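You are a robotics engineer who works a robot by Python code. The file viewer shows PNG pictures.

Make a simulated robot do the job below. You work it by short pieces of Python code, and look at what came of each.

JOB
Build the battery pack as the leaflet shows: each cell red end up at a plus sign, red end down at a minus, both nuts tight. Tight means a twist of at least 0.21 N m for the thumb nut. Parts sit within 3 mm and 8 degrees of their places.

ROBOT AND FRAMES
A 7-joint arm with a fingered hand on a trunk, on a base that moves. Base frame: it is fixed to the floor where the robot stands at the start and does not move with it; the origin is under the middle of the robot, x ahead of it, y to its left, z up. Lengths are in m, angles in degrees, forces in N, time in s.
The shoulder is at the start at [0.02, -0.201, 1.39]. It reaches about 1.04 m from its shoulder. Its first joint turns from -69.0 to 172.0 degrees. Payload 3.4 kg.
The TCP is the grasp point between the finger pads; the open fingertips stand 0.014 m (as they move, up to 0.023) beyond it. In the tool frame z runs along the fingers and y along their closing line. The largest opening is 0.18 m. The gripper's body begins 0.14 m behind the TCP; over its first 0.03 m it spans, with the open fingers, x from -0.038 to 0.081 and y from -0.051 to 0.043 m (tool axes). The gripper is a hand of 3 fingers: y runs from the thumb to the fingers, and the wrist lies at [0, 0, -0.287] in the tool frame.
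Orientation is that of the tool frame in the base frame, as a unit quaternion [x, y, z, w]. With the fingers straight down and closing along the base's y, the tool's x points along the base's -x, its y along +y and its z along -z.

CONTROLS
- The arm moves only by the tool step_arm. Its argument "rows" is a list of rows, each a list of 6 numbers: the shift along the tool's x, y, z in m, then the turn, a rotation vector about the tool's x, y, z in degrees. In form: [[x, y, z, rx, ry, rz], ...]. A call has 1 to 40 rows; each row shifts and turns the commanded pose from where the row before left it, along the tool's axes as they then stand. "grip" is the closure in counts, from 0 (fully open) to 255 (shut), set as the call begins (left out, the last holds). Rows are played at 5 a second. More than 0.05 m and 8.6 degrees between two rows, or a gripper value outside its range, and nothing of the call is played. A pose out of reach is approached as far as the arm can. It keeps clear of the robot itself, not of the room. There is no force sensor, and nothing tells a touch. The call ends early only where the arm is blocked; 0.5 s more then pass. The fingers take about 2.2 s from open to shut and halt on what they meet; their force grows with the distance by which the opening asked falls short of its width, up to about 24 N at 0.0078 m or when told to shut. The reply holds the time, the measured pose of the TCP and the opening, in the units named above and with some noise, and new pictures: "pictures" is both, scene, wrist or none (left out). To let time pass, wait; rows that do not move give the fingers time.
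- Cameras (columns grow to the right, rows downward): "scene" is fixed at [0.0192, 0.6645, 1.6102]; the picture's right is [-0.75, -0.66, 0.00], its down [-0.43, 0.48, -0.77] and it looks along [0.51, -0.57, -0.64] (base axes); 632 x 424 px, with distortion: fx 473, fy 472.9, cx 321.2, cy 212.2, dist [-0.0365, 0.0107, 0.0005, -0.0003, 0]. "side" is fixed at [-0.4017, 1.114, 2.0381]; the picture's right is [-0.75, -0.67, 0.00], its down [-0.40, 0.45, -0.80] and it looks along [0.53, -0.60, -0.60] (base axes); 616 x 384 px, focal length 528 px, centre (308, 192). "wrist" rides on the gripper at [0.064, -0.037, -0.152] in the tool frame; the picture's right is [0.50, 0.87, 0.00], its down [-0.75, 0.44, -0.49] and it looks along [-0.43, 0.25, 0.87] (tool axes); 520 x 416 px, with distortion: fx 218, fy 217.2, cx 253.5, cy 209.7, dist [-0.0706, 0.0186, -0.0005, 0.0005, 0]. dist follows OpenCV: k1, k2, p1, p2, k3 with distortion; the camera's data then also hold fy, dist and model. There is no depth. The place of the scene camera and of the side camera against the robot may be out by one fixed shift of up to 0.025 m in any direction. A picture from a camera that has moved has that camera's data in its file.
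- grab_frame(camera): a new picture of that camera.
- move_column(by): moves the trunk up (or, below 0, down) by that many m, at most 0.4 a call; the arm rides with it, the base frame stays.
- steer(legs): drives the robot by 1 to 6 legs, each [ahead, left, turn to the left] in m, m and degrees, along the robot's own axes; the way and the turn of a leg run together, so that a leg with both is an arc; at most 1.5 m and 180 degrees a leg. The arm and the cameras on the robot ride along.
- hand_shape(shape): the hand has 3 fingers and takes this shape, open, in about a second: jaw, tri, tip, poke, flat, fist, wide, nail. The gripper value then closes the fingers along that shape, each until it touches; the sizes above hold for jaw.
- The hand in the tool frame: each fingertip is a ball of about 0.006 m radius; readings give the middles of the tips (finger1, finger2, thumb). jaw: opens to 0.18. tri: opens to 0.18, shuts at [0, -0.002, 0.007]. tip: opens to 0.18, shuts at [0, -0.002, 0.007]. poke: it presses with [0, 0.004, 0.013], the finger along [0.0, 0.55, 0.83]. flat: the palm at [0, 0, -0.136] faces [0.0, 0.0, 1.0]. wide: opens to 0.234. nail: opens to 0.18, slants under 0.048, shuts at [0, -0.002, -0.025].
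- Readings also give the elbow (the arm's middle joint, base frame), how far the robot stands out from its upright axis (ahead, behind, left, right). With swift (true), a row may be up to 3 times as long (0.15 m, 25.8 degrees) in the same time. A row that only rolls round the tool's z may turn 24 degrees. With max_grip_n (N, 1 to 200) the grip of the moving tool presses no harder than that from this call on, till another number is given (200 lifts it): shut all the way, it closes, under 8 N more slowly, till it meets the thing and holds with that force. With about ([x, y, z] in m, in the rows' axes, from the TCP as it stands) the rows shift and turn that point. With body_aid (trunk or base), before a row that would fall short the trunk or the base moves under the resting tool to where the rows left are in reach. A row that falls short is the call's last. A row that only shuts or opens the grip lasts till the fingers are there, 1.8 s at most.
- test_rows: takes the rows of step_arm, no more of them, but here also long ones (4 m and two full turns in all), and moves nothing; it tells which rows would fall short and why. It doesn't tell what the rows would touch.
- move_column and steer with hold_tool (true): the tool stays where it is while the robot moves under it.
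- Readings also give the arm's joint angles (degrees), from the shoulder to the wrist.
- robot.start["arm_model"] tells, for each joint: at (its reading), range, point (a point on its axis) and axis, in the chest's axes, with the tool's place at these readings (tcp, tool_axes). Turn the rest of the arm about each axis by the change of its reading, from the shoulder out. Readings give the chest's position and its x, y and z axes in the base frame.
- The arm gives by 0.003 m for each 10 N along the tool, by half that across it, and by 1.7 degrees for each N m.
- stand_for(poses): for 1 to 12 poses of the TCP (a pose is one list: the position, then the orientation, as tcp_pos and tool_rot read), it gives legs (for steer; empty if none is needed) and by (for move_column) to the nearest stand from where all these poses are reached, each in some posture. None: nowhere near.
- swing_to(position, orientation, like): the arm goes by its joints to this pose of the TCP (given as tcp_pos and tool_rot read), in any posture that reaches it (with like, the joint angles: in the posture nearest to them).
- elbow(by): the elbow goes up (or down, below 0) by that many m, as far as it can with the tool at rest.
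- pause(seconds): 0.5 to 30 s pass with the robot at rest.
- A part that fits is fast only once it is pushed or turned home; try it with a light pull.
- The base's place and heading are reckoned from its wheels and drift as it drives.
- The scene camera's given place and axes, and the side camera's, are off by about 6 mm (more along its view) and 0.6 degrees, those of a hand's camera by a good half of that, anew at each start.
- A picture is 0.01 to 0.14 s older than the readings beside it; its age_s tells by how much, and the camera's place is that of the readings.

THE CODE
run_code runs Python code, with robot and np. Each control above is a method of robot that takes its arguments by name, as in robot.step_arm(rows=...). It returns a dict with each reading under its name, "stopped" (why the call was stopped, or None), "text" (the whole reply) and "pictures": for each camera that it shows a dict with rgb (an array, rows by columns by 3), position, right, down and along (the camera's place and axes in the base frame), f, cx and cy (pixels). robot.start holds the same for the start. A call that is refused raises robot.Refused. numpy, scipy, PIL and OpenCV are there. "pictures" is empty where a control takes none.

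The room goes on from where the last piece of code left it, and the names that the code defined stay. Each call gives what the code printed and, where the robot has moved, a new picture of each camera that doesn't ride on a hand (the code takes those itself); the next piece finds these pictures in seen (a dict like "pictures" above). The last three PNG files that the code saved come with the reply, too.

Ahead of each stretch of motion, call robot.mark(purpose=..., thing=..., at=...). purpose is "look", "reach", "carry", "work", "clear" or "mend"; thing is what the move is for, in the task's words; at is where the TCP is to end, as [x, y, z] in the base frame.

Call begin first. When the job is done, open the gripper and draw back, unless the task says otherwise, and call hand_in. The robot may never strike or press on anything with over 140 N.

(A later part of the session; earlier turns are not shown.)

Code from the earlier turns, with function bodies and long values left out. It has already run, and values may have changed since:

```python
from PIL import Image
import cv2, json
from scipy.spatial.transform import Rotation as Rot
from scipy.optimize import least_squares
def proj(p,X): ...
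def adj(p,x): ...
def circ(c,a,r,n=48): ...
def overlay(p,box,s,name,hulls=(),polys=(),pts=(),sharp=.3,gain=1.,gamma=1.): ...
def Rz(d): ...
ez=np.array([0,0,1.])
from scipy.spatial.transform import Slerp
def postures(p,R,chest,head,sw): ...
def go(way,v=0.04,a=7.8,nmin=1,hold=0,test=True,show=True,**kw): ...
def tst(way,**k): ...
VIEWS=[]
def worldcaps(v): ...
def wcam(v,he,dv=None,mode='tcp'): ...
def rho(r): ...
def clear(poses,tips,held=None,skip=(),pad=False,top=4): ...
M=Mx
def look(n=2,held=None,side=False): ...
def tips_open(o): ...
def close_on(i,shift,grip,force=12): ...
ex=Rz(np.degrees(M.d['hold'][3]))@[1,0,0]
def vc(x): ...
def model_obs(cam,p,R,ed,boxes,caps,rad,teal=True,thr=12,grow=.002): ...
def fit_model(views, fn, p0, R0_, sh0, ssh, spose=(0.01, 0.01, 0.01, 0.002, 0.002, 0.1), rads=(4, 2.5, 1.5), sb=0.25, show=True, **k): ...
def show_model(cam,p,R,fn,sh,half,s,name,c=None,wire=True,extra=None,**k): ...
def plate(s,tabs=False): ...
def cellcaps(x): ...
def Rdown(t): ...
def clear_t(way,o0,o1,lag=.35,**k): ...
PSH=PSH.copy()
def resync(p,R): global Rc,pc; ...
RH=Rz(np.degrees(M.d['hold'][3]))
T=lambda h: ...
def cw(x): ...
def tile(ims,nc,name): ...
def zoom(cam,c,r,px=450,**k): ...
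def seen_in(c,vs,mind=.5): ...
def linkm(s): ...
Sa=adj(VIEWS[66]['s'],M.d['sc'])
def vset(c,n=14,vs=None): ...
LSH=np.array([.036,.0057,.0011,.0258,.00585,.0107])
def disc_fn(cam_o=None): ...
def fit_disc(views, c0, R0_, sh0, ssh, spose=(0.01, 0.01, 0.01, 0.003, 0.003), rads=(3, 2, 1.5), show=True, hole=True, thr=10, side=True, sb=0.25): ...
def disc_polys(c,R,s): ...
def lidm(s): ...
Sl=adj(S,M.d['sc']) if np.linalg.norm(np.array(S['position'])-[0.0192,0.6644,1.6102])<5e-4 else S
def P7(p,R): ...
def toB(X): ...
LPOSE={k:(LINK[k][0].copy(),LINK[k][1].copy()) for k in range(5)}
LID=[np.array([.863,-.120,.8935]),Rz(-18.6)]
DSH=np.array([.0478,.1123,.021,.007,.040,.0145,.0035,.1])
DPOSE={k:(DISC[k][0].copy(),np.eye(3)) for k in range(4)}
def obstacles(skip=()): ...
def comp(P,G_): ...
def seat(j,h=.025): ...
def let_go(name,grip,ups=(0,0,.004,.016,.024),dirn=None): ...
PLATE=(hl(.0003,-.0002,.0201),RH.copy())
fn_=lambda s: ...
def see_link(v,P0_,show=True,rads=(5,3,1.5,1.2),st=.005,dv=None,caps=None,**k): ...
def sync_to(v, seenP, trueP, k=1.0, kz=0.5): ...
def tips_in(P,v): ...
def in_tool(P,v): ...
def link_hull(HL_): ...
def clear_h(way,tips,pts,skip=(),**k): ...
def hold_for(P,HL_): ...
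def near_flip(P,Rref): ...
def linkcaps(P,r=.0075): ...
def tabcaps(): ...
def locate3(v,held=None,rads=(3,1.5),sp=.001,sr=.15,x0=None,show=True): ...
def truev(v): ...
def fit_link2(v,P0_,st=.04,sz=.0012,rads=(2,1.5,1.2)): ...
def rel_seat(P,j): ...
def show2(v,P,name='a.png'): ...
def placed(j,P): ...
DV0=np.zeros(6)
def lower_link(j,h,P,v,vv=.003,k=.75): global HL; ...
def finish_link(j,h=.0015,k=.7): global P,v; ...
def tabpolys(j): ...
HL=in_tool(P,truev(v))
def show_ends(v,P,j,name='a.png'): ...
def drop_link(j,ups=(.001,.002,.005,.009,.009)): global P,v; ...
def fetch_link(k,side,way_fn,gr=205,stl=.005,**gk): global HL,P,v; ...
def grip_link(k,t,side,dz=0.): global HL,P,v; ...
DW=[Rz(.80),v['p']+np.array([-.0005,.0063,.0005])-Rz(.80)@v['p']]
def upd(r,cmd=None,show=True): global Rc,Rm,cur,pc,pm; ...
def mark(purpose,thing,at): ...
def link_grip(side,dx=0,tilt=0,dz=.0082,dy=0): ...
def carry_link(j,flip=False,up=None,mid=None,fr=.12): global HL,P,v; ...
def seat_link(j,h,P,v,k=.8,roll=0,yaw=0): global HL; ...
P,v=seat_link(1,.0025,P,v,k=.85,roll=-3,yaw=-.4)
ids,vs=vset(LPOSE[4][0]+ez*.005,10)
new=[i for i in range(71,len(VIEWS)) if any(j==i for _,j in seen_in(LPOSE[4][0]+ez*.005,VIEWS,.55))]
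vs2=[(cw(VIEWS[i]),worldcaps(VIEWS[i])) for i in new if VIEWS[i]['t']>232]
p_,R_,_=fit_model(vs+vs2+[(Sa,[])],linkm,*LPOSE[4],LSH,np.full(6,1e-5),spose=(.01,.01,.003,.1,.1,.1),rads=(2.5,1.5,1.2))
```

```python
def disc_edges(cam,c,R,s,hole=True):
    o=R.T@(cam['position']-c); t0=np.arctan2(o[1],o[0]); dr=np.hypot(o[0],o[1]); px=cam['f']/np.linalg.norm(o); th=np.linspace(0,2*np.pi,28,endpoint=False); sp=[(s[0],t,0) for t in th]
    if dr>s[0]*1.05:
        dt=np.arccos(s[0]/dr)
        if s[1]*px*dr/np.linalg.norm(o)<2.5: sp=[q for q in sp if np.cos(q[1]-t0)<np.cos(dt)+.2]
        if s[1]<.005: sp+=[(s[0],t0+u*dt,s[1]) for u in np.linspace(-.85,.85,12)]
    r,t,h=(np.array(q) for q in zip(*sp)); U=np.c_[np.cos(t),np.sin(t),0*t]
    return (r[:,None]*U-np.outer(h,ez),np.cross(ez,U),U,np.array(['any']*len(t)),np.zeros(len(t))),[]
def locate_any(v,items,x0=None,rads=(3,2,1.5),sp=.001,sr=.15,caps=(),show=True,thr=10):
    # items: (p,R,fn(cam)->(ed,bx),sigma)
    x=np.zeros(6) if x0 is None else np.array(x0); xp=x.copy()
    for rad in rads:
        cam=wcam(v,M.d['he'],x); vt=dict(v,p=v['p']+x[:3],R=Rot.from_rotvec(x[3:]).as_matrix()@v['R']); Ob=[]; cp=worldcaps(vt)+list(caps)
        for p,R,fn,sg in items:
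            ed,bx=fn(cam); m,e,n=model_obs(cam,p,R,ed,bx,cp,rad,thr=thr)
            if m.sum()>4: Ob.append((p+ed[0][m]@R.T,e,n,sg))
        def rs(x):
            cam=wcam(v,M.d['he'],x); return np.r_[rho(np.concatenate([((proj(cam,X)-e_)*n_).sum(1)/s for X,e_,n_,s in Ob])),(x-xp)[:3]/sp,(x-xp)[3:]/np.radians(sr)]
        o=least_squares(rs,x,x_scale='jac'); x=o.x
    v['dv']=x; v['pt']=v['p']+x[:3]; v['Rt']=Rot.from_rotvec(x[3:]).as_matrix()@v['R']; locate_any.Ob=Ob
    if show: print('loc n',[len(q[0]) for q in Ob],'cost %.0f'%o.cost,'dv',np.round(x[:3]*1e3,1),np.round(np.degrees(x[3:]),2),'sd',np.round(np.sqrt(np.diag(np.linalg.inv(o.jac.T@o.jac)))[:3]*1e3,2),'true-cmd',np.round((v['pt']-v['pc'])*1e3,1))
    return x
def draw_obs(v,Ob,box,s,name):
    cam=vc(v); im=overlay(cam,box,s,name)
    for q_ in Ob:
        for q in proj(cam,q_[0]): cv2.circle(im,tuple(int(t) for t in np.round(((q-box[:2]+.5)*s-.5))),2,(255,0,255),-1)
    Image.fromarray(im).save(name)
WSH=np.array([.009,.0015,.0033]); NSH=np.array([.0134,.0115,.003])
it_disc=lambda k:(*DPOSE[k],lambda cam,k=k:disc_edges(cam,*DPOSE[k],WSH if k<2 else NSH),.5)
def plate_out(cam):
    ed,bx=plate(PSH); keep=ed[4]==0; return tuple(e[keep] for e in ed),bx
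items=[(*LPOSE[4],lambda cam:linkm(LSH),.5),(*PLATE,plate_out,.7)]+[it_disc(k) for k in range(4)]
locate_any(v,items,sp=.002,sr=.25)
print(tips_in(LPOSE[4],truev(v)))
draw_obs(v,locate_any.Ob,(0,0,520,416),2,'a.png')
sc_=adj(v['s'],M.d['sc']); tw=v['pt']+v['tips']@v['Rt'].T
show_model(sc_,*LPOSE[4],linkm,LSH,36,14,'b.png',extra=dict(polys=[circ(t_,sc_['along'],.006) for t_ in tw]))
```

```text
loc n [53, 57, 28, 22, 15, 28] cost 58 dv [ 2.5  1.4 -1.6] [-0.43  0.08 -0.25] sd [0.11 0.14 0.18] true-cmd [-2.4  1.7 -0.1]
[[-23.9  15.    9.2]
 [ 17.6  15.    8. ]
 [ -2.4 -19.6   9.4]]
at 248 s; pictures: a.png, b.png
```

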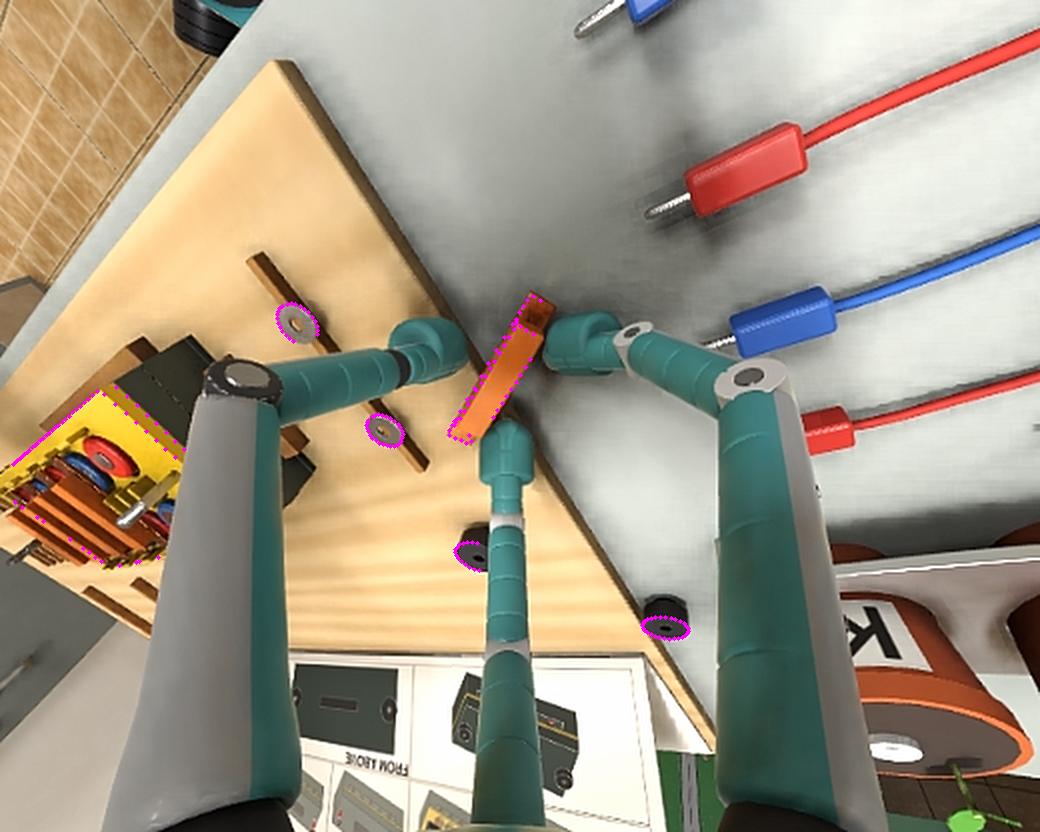

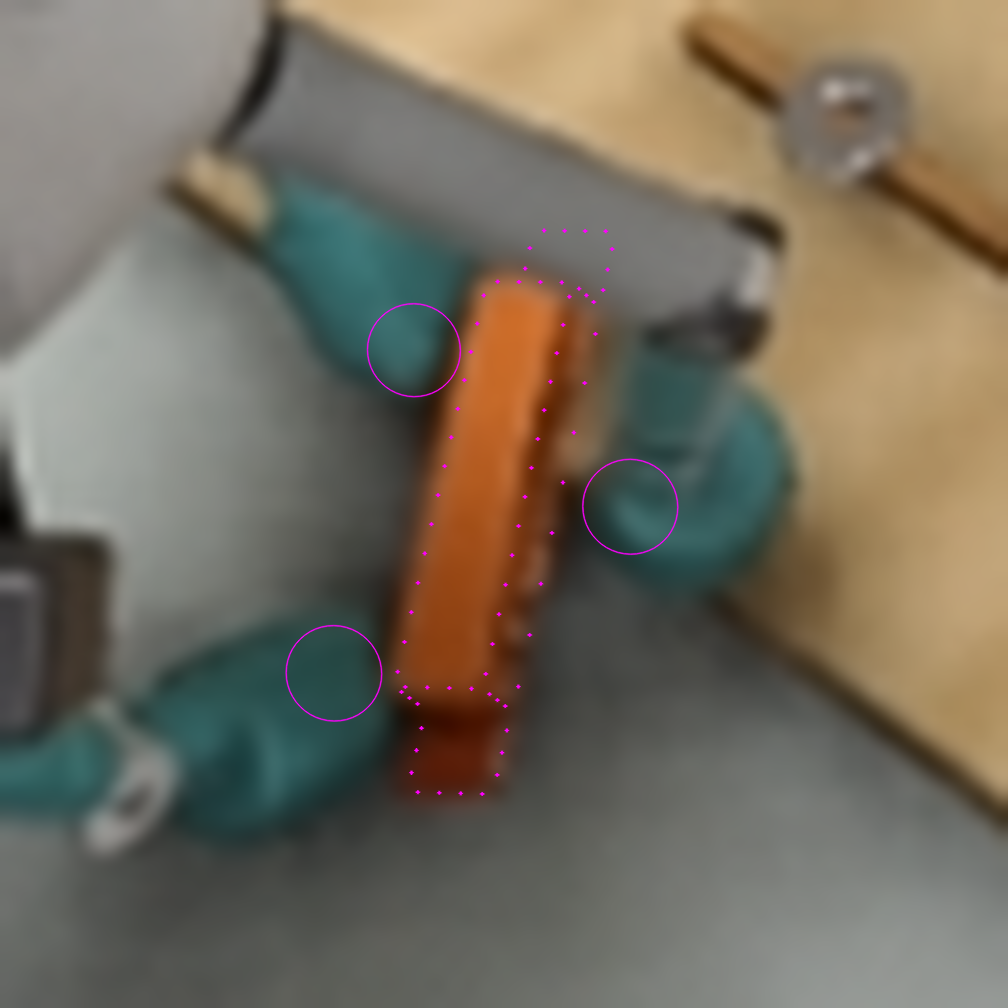

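```python
close_on(None,LPOSE[4][1]@[.0018,0,-.0009],238,12)
dvp=v['dv'].copy(); v=look(3); Pn=see_link(v,LPOSE[4],st=.03,rads=(3,2,1.5),dv=dvp)
vv=dict(v,p=v['p']+dvp[:3],R=Rot.from_rotvec(dvp[3:]).as_matrix()@v['R']); H_=in_tool(Pn[:2],vv)
print('in tool',np.round(H_[0]*1e3,1),np.round(np.degrees(Rot.from_matrix(H_[1]@link_grip(-1)[1]).as_rotvec()),1))
show_model(Pn[2],Pn[0],Pn[1],linkm,LSH,60,8,'c.png')
assert .011<cur['opening']<.02 and abs(H_[0][0])<.005
HL=(np.array([H_[0][0]*.8,-.0033,.0140]),link_grip(-1,tilt=3)[1].T); upL=LPOSE[4][1][:,2].copy(); del LPOSE[4]
resync(pc+[-.002,.001,0],Rc)
S_=hold_for(seat(0),HL)
carry_link(0,up=(upL+ez)/np.linalg.norm(upL+ez),mid=Slerp([0,1],Rot.from_matrix([Rc,S_[1]]))(.35).as_matrix(),fr=.15)
```

```text
t 249.0 stop None tcp [0.4992 0.4851 0.8832] err mm [-4.1  0.7 -0.5] deg [-0.27 -0.13  0.56] open 0.0158 q [68.4, 14.1, -94.6, 84.0, 72.7, -95.0, 73.8]
tips [[0.0046, 0.0063, 0.0041], [-0.0053, 0.0052, 0.0051], [-0.0001, -0.0142, 0.0064]]
n [35] cost 13 p [0.499  0.4801 0.8689] yaw -53.15 tilt [-6.55 12.58] sd [ 0.41  0.45  0.84 12.3  13.68  4.85] b [-0.06 -0.18  0.    0.  ]
in tool [ 0.1 -4.1 13.9] [-5.5  1.2  0.8]
([('board', np.float64(2.1), 0), ('tabs', np.float64(8.2), 38), ('link11', np.float64(12.1), 38)], [('board', 0.3, 0), ('table', 2.0, 0), ('tabs', 6.3, 38)])
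t 252.1 stop None tcp [0.4841 0.3017 0.9512] err mm [ 1.1  0.2 -0.8] deg [-0.22  0.24  0.73] open 0.0156 q [70.7, 52.4, -95.4, 131.5, 68.4, -85.6, 23.1]
[[0.0041, 0.0064, 0.0048], [-0.0041, 0.0056, 0.0054], [-0.0002, -0.0132, 0.0056]]
loc n [7, 8, 14, 110] cost 18 dv [0.2 0.5 0. ] [-0.03  0.05 -0.12] true-cmd [ 1.3  0.7 -0.7] [-0.26  0.29  0.62]
n [39, 21] cost 27 p [0.4844 0.2978 0.9386] yaw 5.68 tilt [0.17 3.3 ] sd [ 0.15  0.12  0.34 12.66  6.24  2.93] b [0.06 0.02 0.14 0.  ]
[[-3.9 10.   8.1]
 [ 4.3  9.2  7.5]
 [ 0.4 -9.6  7.3]]
 link vs seat [ 1.2  0.2 11.4] [-3.3  0.5  0.4]
at 252 s; pictures: scene, side, c.png, a.png
```

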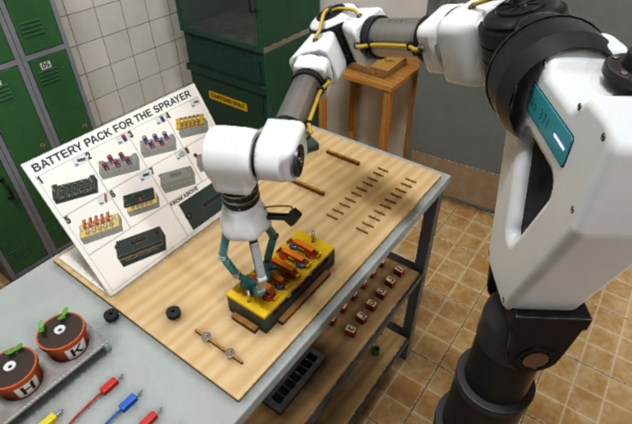

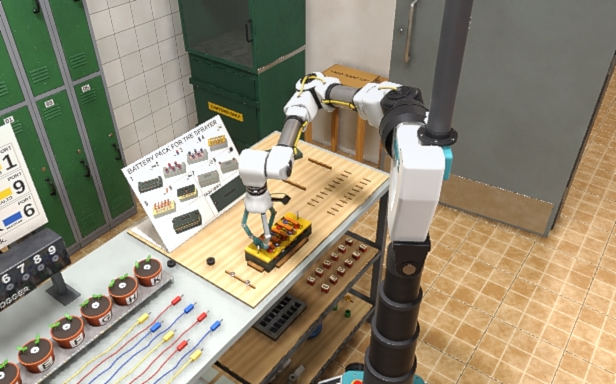

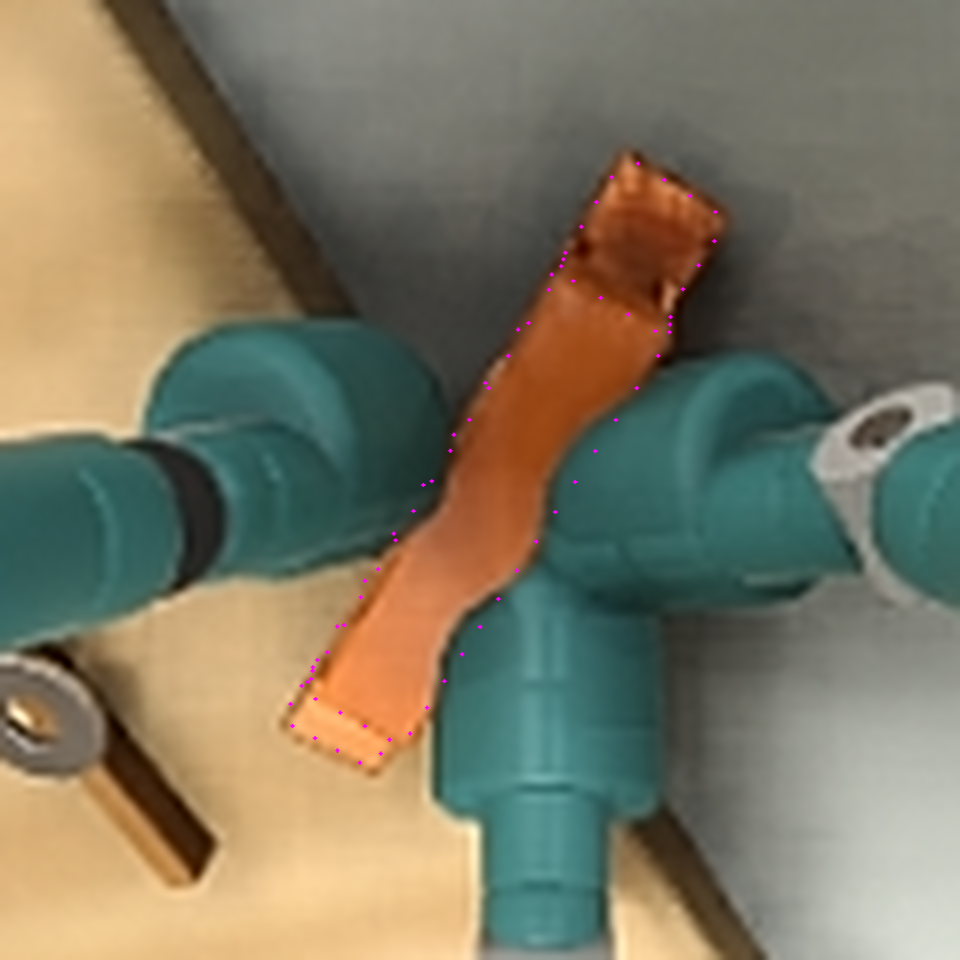

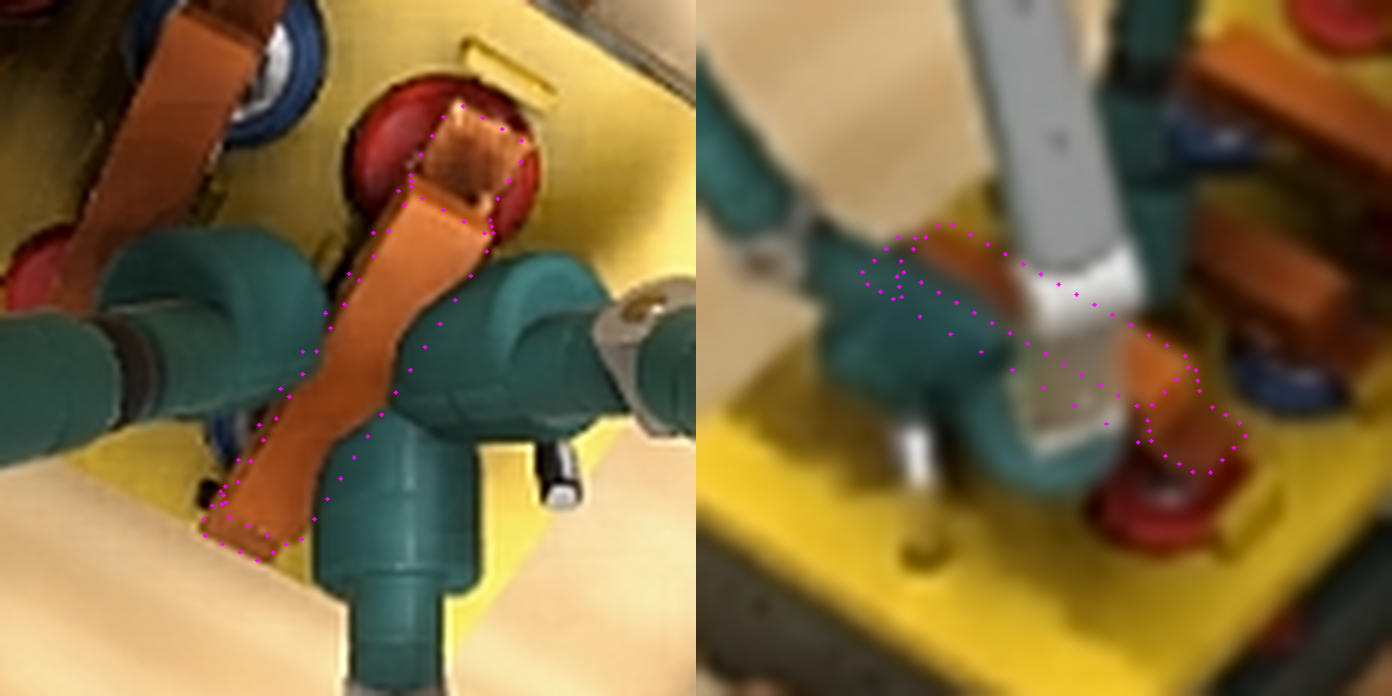

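```python
P,v=lower_link(0,.0066,P,v)
show_ends(v,P,0,'b.png')
```

```text
t 252.9 stop None tcp [0.483  0.302  0.9475] err mm [-0.4  0.2  1. ] deg [ 0.6  -0.13 -0.04] open 0.0156 q [70.0, 52.6, -95.7, 131.8, 67.1, -85.2, 23.9]
loc n [8, 13, 109] cost 24 dv [ 0.2 -1.   0.4] [-0.09  0.07 -0.17] true-cmd [-0.2 -0.8  1.4] [ 0.51 -0.07 -0.21]
n [37, 22] cost 34 p [0.4835 0.2972 0.9345] yaw 5.46 tilt [-0.42  2.05] sd [ 0.14  0.12  0.28 12.46  6.04  3.25] b [0.12 0.05 0.17 0.  ]
[[-4.1  9.8  8.7]
 [ 4.1  8.9  8.1]
 [ 0.2 -9.9  8.1]]
 link vs seat [ 0.3 -0.3  7.3] [-2.1 -0.2  0.1]
at 253 s; pictures: scene, side, a.png, b.png
```

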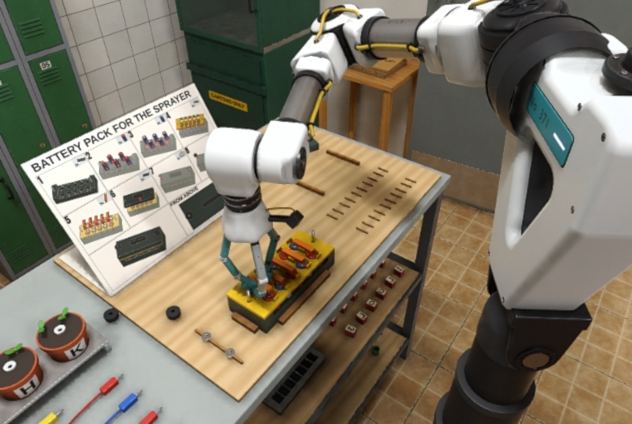

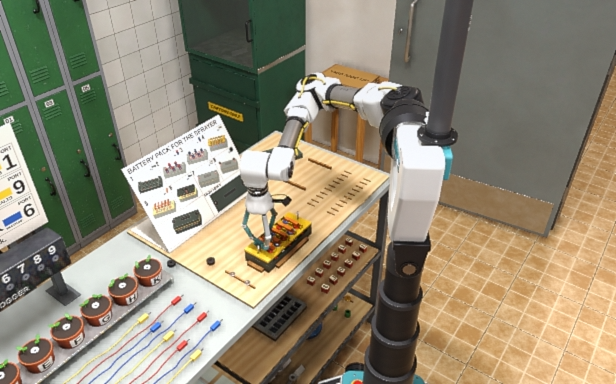

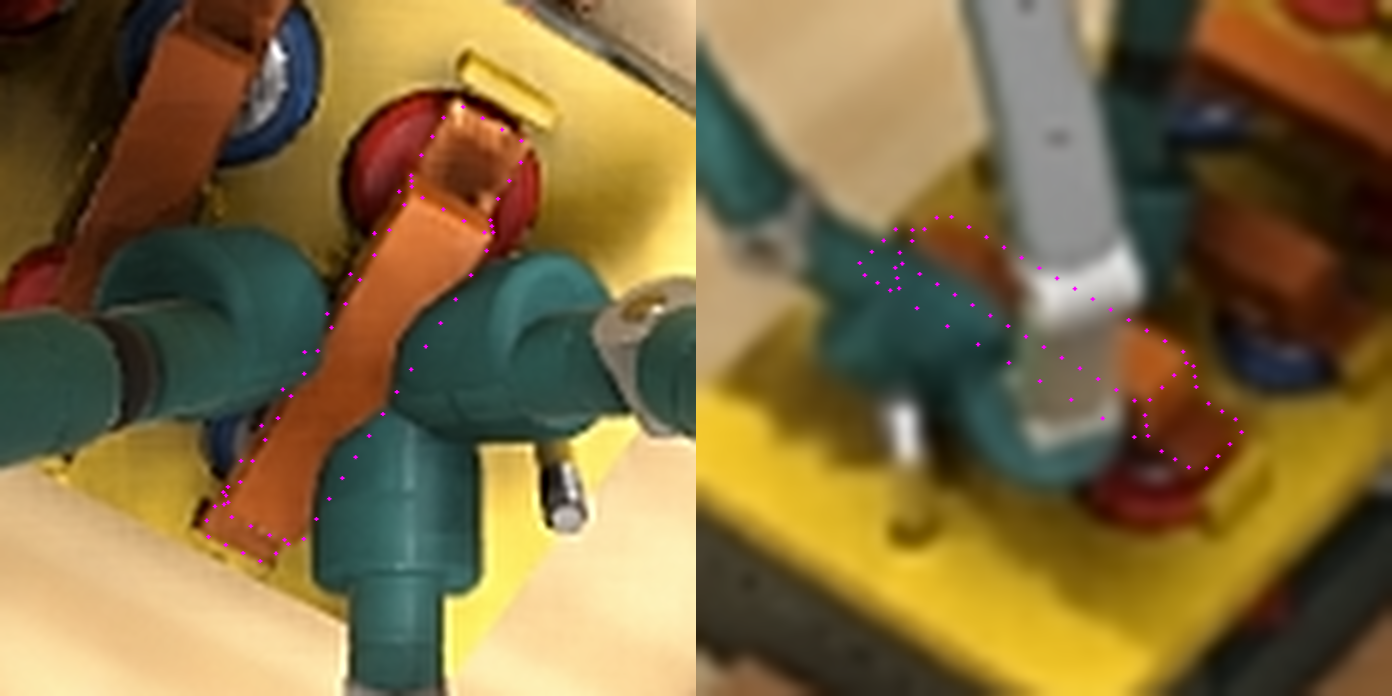

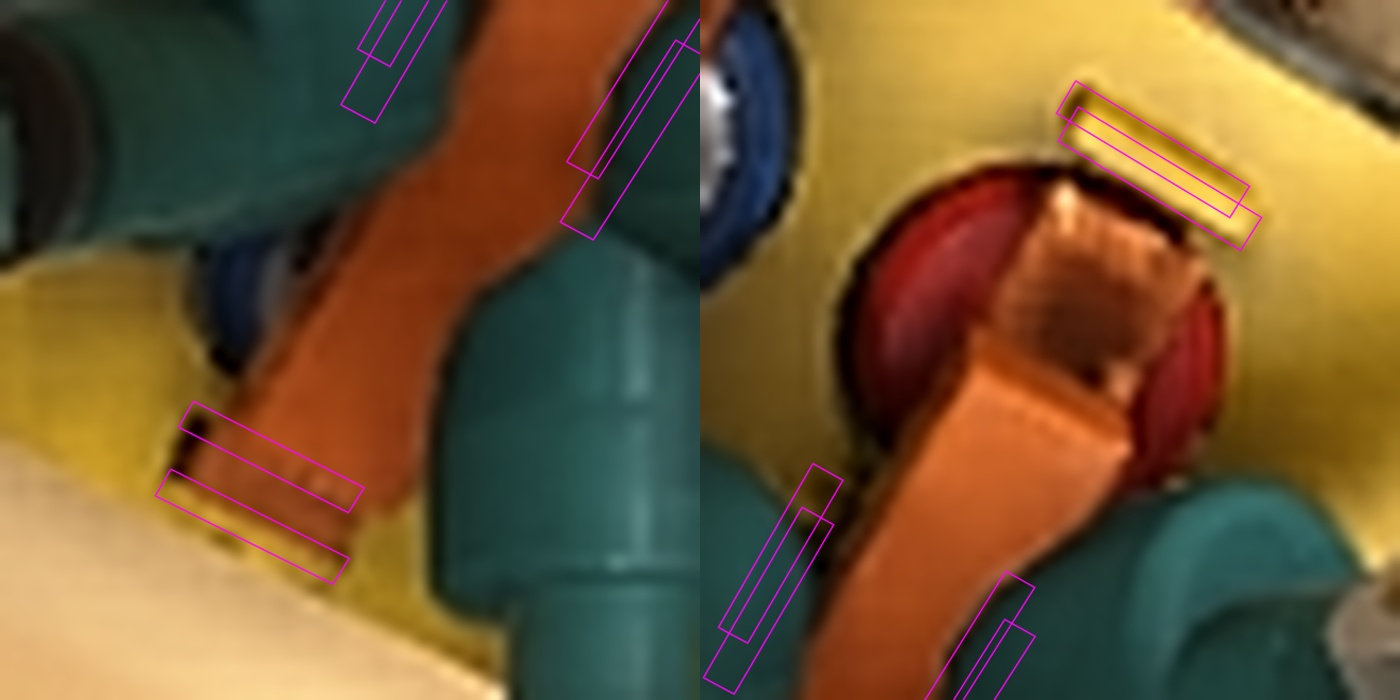

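```python
P,v=seat_link(0,.0035,P,v,k=.8)
d=seat(0)[1].T@(P[0]-seat(0)[0])
if d[2]<.0056 and abs(d[1])<.0006 and abs(d[0])<.001: drop_link(0,ups=(.0005,.002,.005,.009,.011))
else: print('held')
```

```text
t 253.7 stop None tcp [0.4825 0.3016 0.9446] err mm [-0.5  0.4  0.5] deg [ 0.1  -0.3   0.06] open 0.0157 q [69.8, 52.5, -95.8, 131.6, 66.7, -85.0, 23.9]
loc n [8, 9, 107] cost 22 dv [ 0.5 -0.1  0.6] [-0.08  0.12 -0.06] true-cmd [0.  0.3 1.1] [ 0.02 -0.18 -0.  ]
n [40, 23] cost 32 p [0.4836 0.2976 0.9321] yaw 5.49 tilt [-1.96  1.89] sd [ 0.14  0.11  0.28 11.77  6.38  2.99] b [0.16 0.   0.26 0.  ]
[[-4.7  9.2  7.9]
 [ 4.1  9.1  7.7]
 [ 0.2 -9.8  7.8]]
 link vs seat [0.4 0.1 4.9] [-2.1 -1.8  0.1]
t 256.2 stop None tcp [0.4828 0.3007 0.97  ] err mm [-0.2 -0.5 -1.6] deg [-0.02 -0.19  0.06] open 0.0346 q [73.0, 53.2, -95.2, 133.5, 70.3, -86.4, 24.5]
loc n [9, 8, 13, 122] cost 22 dv [ 0.  -0.   0.1] [-0.07  0.07 -0.09] true-cmd [-0.1 -0.6 -1.5] [-0.09 -0.12 -0.04]
n [70, 25] cost 59 p [0.4829 0.2965 0.9291] yaw 5.29 tilt [0.41 1.86] sd [ 0.16  0.11  0.38 11.52  7.9   2.8 ] b [ 0.01 -0.05 -0.06  0.01]
 link vs seat [-0.4 -0.9  1.9] [-1.8  0.6 -0. ]
at 256 s; pictures: scene, side, a.png, b.png
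```

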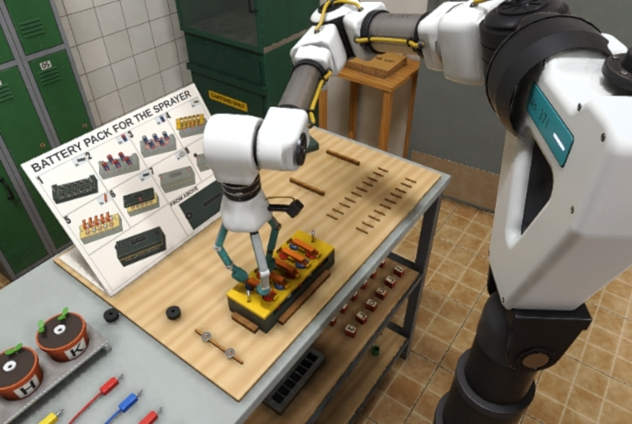

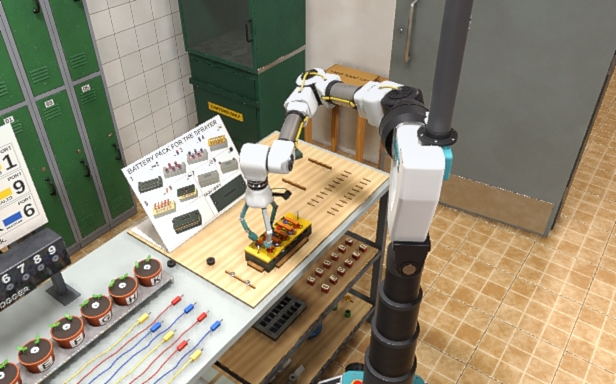

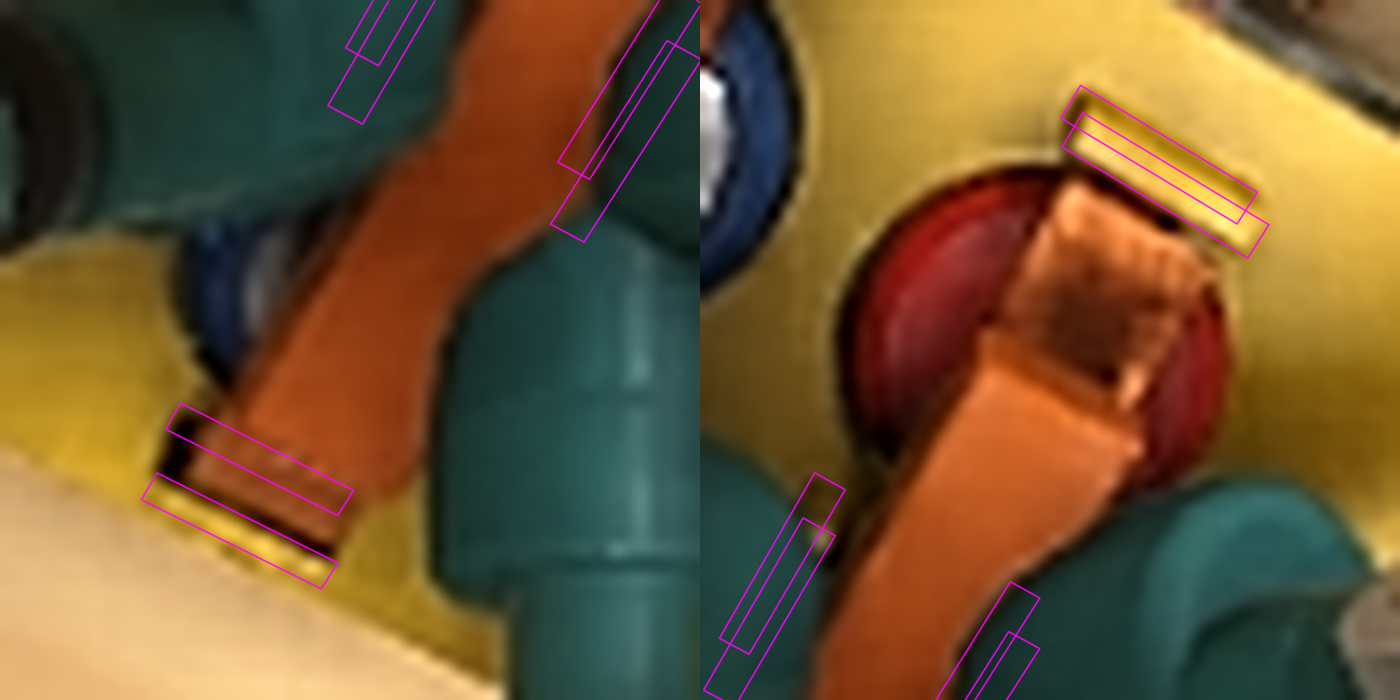

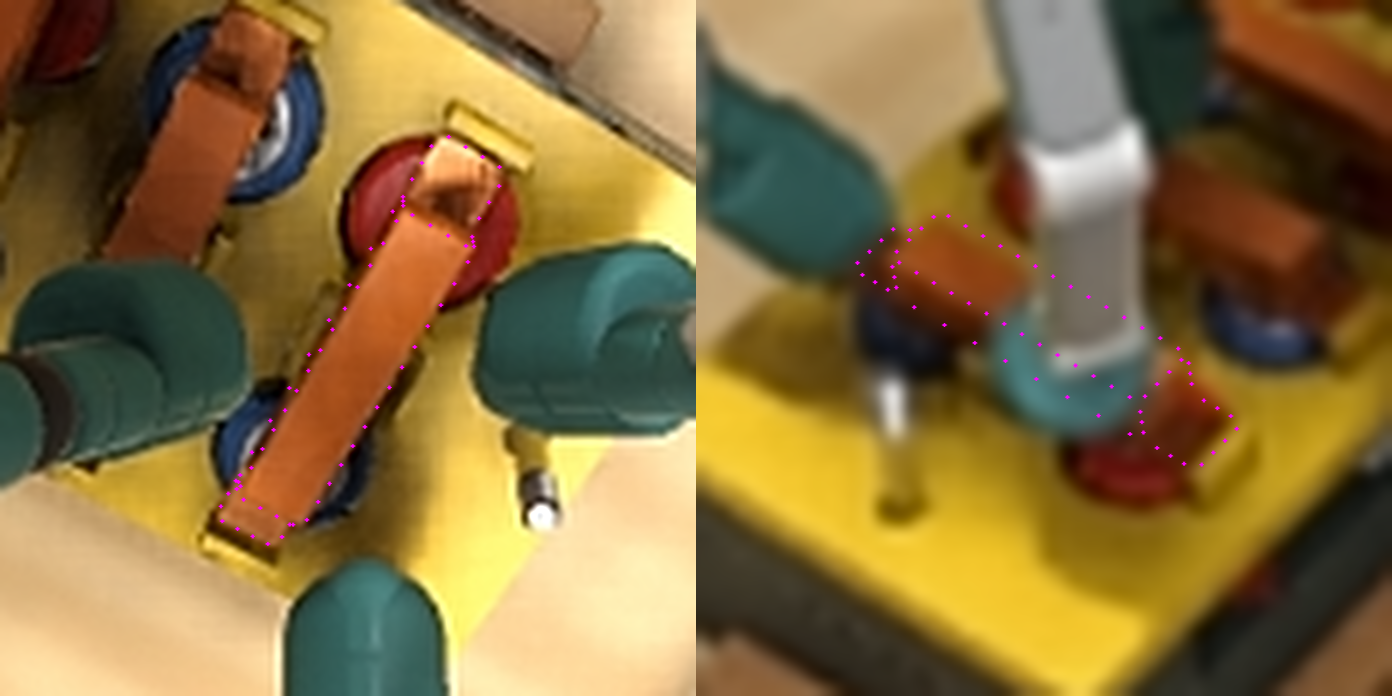

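```python
def lid_grip(dz=-.008): 
    R=Rdown(np.array([1.,0,0])); return np.array([-.018,0,dz+.007]),R
g_=comp(LID,lid_grip())
d=(g_[0]-pc)*[1,1,0]; sl=Slerp([0,1],Rot.from_matrix([Rc,g_[1]]))
way=[(pc+ez*.018+d*.05,Rc),(pc*[1,1,0]+ez*1.0+d*.5+[-.03,-.025,0],sl(.6).as_matrix()),(g_[0]+ez*.075-d*.08,g_[1]),(g_[0]+ez*.04,g_[1],.02)]
t=tst(way+[g_]); print(t['text'][:600]); print(clear_t(way+[g_],.034,.147))
```

```text
17 every row is in reach
every row is in reach
fingertips at the last pose, as now bent (base frame): [[0.826, -0.138, 0.887], [0.839, -0.1, 0.887], [0.866, -0.131, 0.888]]
[('lid', (3.9, 49)), ('board', (6.9, 50)), ('table', (18.9, 50)), ('link11', (20.8, -1))]
at 256 s; pictures: scene, side
```

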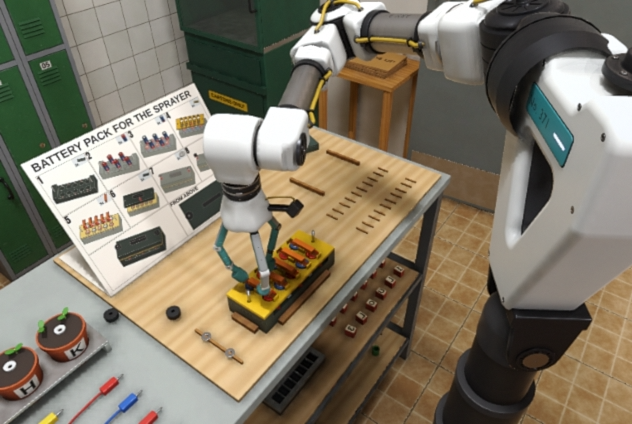

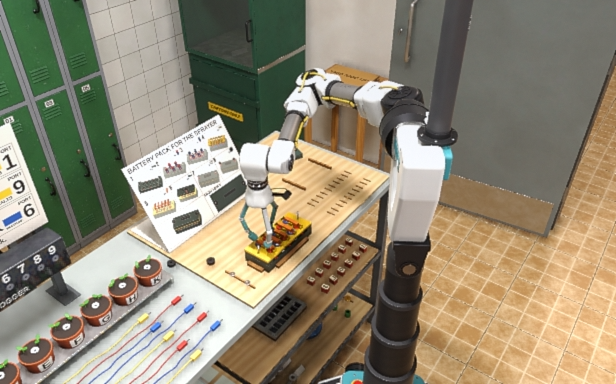

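```python
mark('reach','lid',g_[0])
r=go(way,grip=47,hold=1); print(r['fingertips'])
v=look(6,side=True); vL=v
cam=wcam(v,M.d['he'],np.zeros(6)); sc_=adj(v['s'],M.d['sc'])
show_model(cam,*LID,lidm,DSH,210,3,'a.png')
for j in range(5):
    p_,R_,_=fit_model([(sc_,[])],linkm,*seat(j),LSH,np.full(6,1e-5),spose=(.0007,.0007,.003,.03,.03,.05),rads=(1.5,1.2,1),sb=.1,thr=8,show=False); rel_seat((p_,R_),j)
box=(222,222,342,342); im=overlay(sc_,box,10,'b.png',gamma=.8,polys=[np.array([seat(j)[0]+RH@[a*.026,b*.006,.0107] for a,b in ((1,1),(1,-1),(-1,-1),(-1,1))]) for j in range(5)])
```

```text
t 260.0 stop None tcp [ 0.8478 -0.1123  0.9334] err mm [1.9 2.  0.9] deg [-0.25 -0.04  0.6 ] open 0.1481 q [69.8, 78.6, -91.1, 71.4, 92.4, -68.8, -131.2]
[[0.0692, 0.0399, 0.0088], [-0.0678, 0.039, 0.0078], [0.0001, -0.0798, 0.0063]]
 link vs seat [0.3 0.1 1.9] [-2.4 -1.1  1.5]
 link vs seat [-0.5 -0.5  0.5] [-1.2  0.9  1. ]
 link vs seat [ 0.  -0.2  1.5] [-2.1 -1.   0.6]
 link vs seat [0.8 0.6 1.6] [-2.9 -1.6  1.3]
 link vs seat [0.5 0.2 0.6] [-1.7 -0.7 -0.6]
at 260 s; pictures: scene, side, a.png, b.png
```

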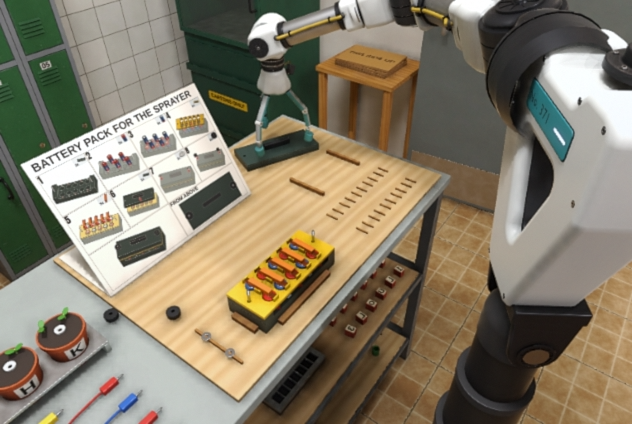

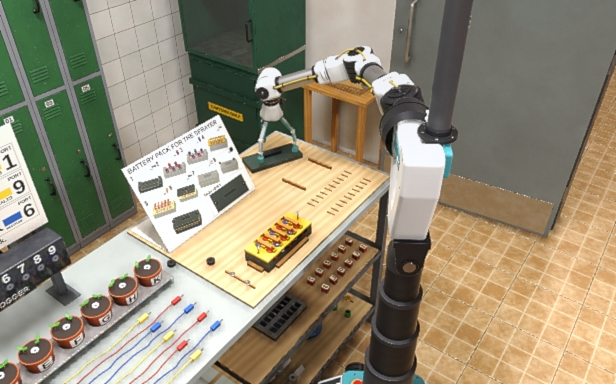

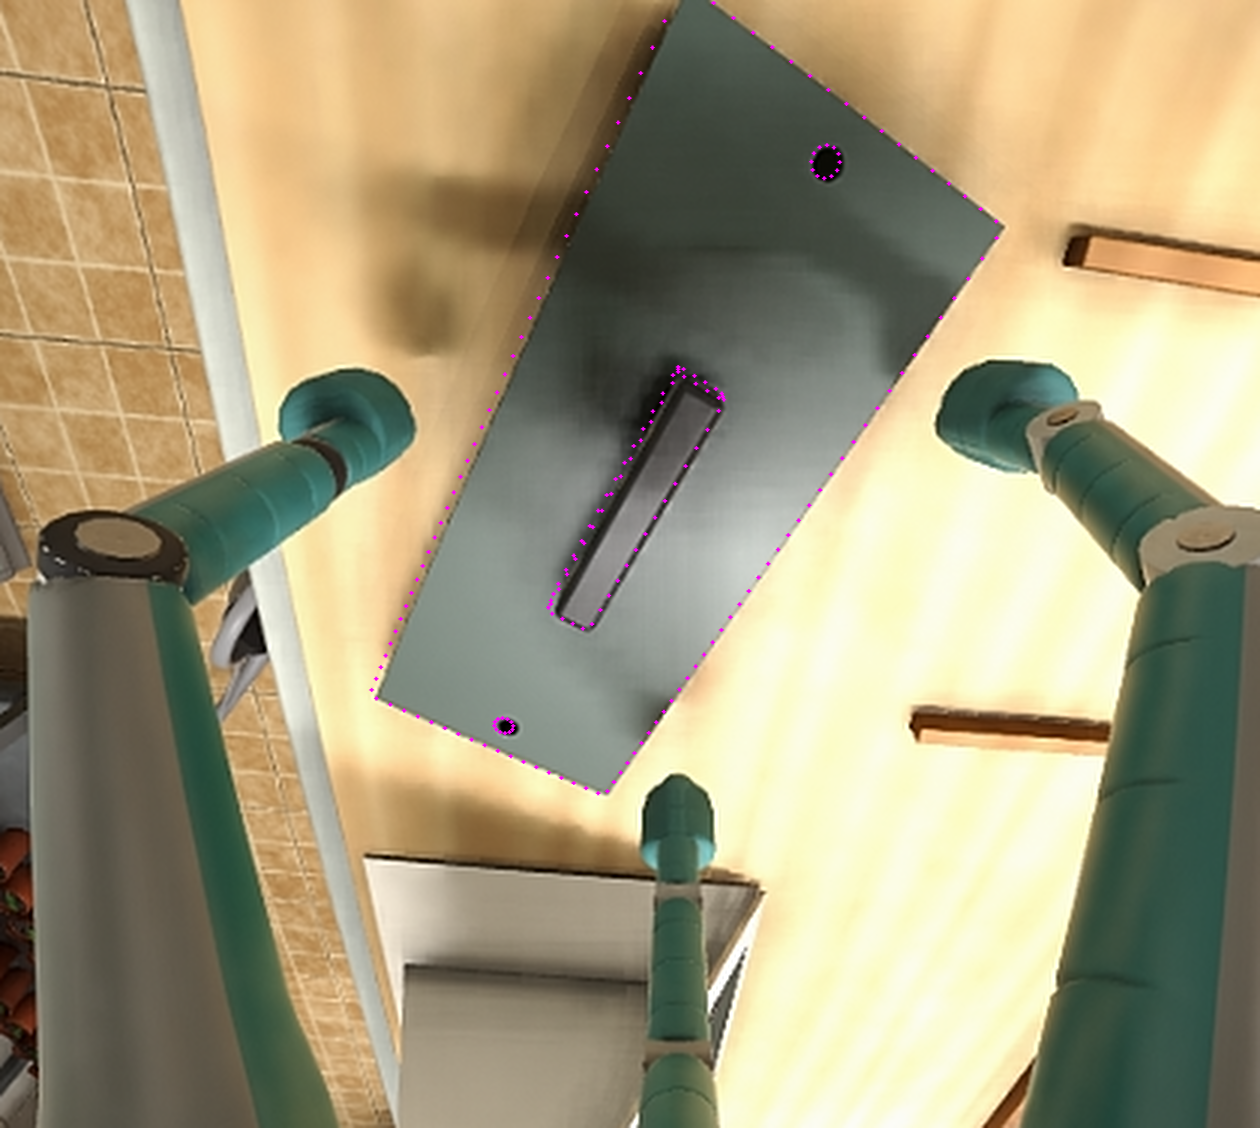

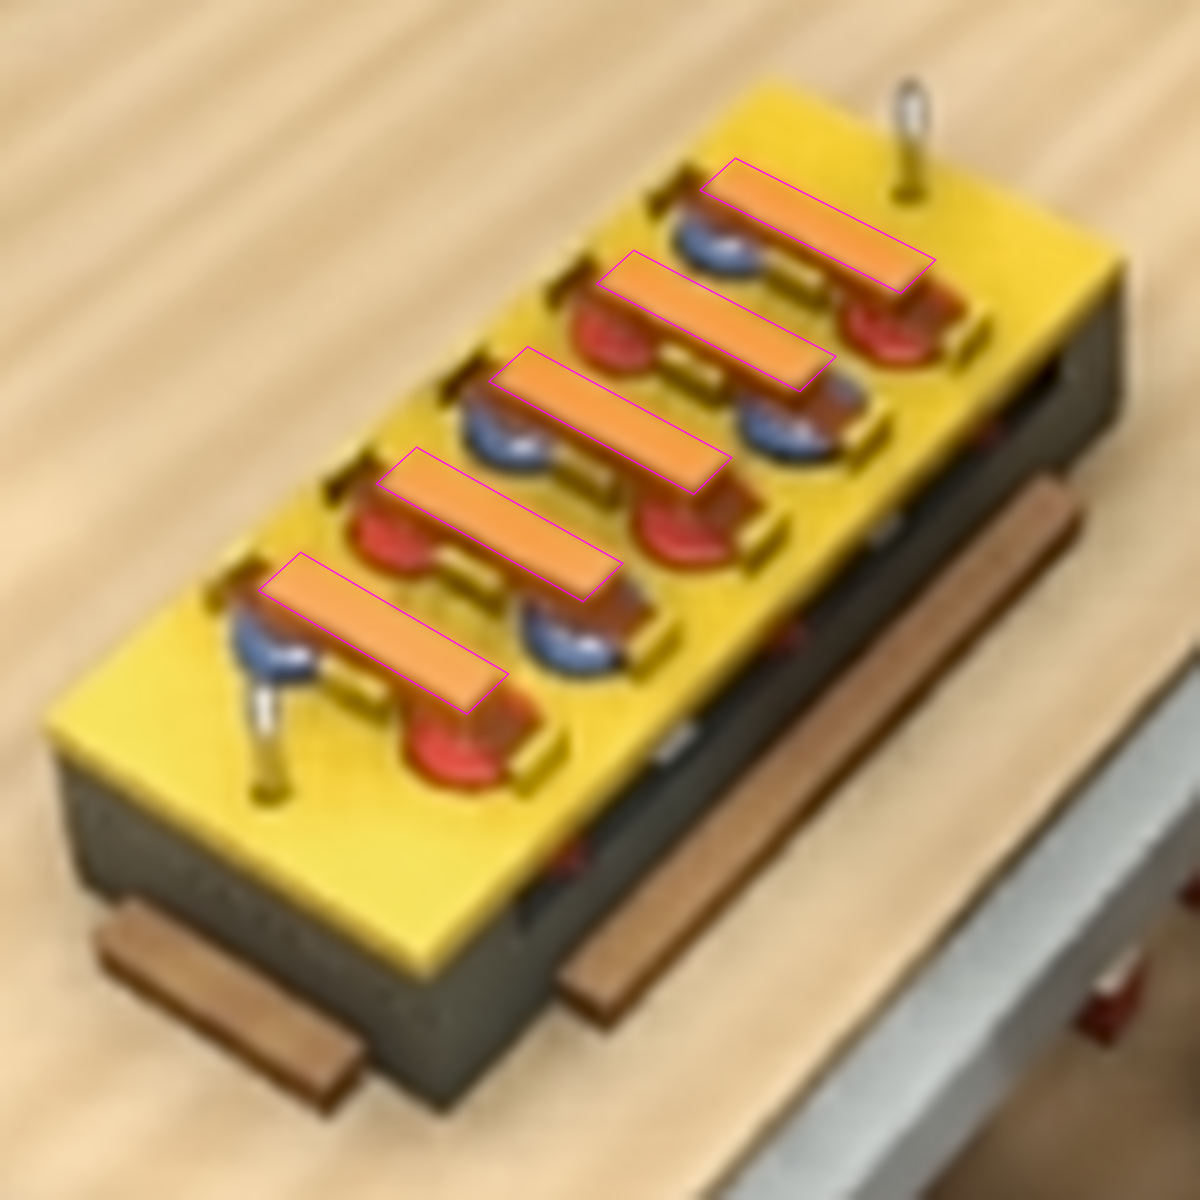

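```python
DSH=np.array([.0472,.1125,.021,.0062,.040,.0145,.0038,.1])
p_,R_,s_=fit_model([(cam,worldcaps(v))],lidm,LID[0]+[-.001,0,0],LID[1],DSH,np.array([.001,.001,1e-5,.001,.001,.001,.0005,1e-5]),spose=(.01,.01,.003,.006,.006,.1),rads=(4,3,2,1.5,1.2),teal=False,thr=8)
ids=[64,16,17,15,41,47,40,46,59,58,35]
vs=[(cw(VIEWS[i]),worldcaps(VIEWS[i])+VIEWS[i]['extra']) for i in ids]
p2,R2,s2=fit_model(vs+[(Sl,[])],lidm,np.array([.862,-.1195,.8936]),Rz(-18.6),s_,np.array([.0001,.0001,.002,.0001,.0001,.001,.0001,1e-5]),spose=(.01,.01,.01,.001,.001,.1),rads=(2,1.5,1.2),teal=False,thr=8)
show_model(cam,p_,R_,lidm,s_,210,3,'a.png')
tile([zoom(cam,p_+R_@[0,-.1,0],.012,600,gamma=.6,polys=[circ(p_+R_@[0,-.1,0],ez,s_[6])]),zoom(cam,p_+R_@[0,.1,0],.012,600,gamma=.6,polys=[circ(p_+R_@[0,.1,0],ez,s_[6])])],2,'b.png')
```

```text
n [193] cost 55 p [ 0.8618 -0.1196  0.8931] yaw -18.41 tilt [-0.22 -0.08] sd [0.04 0.1  0.23 2.26 2.25 0.55] b [ 0.   -0.08  0.    0.  ]
shape [ 47.53 112.53  21.     6.78  39.74  15.81   3.84 100.  ] +- [0.07 0.12 0.01 0.06 0.15 0.48 0.16 0.01]
n [112, 169, 198, 195, 176, 244, 186, 238, 206, 197, 176, 265] cost 1379 p [ 0.8627 -0.1192  0.8934] yaw -18.62 tilt [-0.23 -0.1 ] sd [0.05 0.05 0.03 0.36 0.5  0.52] b [-0.04  0.    0.84 -0.53]
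shape [ 47.52 112.28  21.44   6.73  39.17  16.72   3.78 100.  ] +- [0.05 0.06 0.16 0.04 0.06 0.04 0.09 0.01]
at 260 s; pictures: a.png, b.png
```

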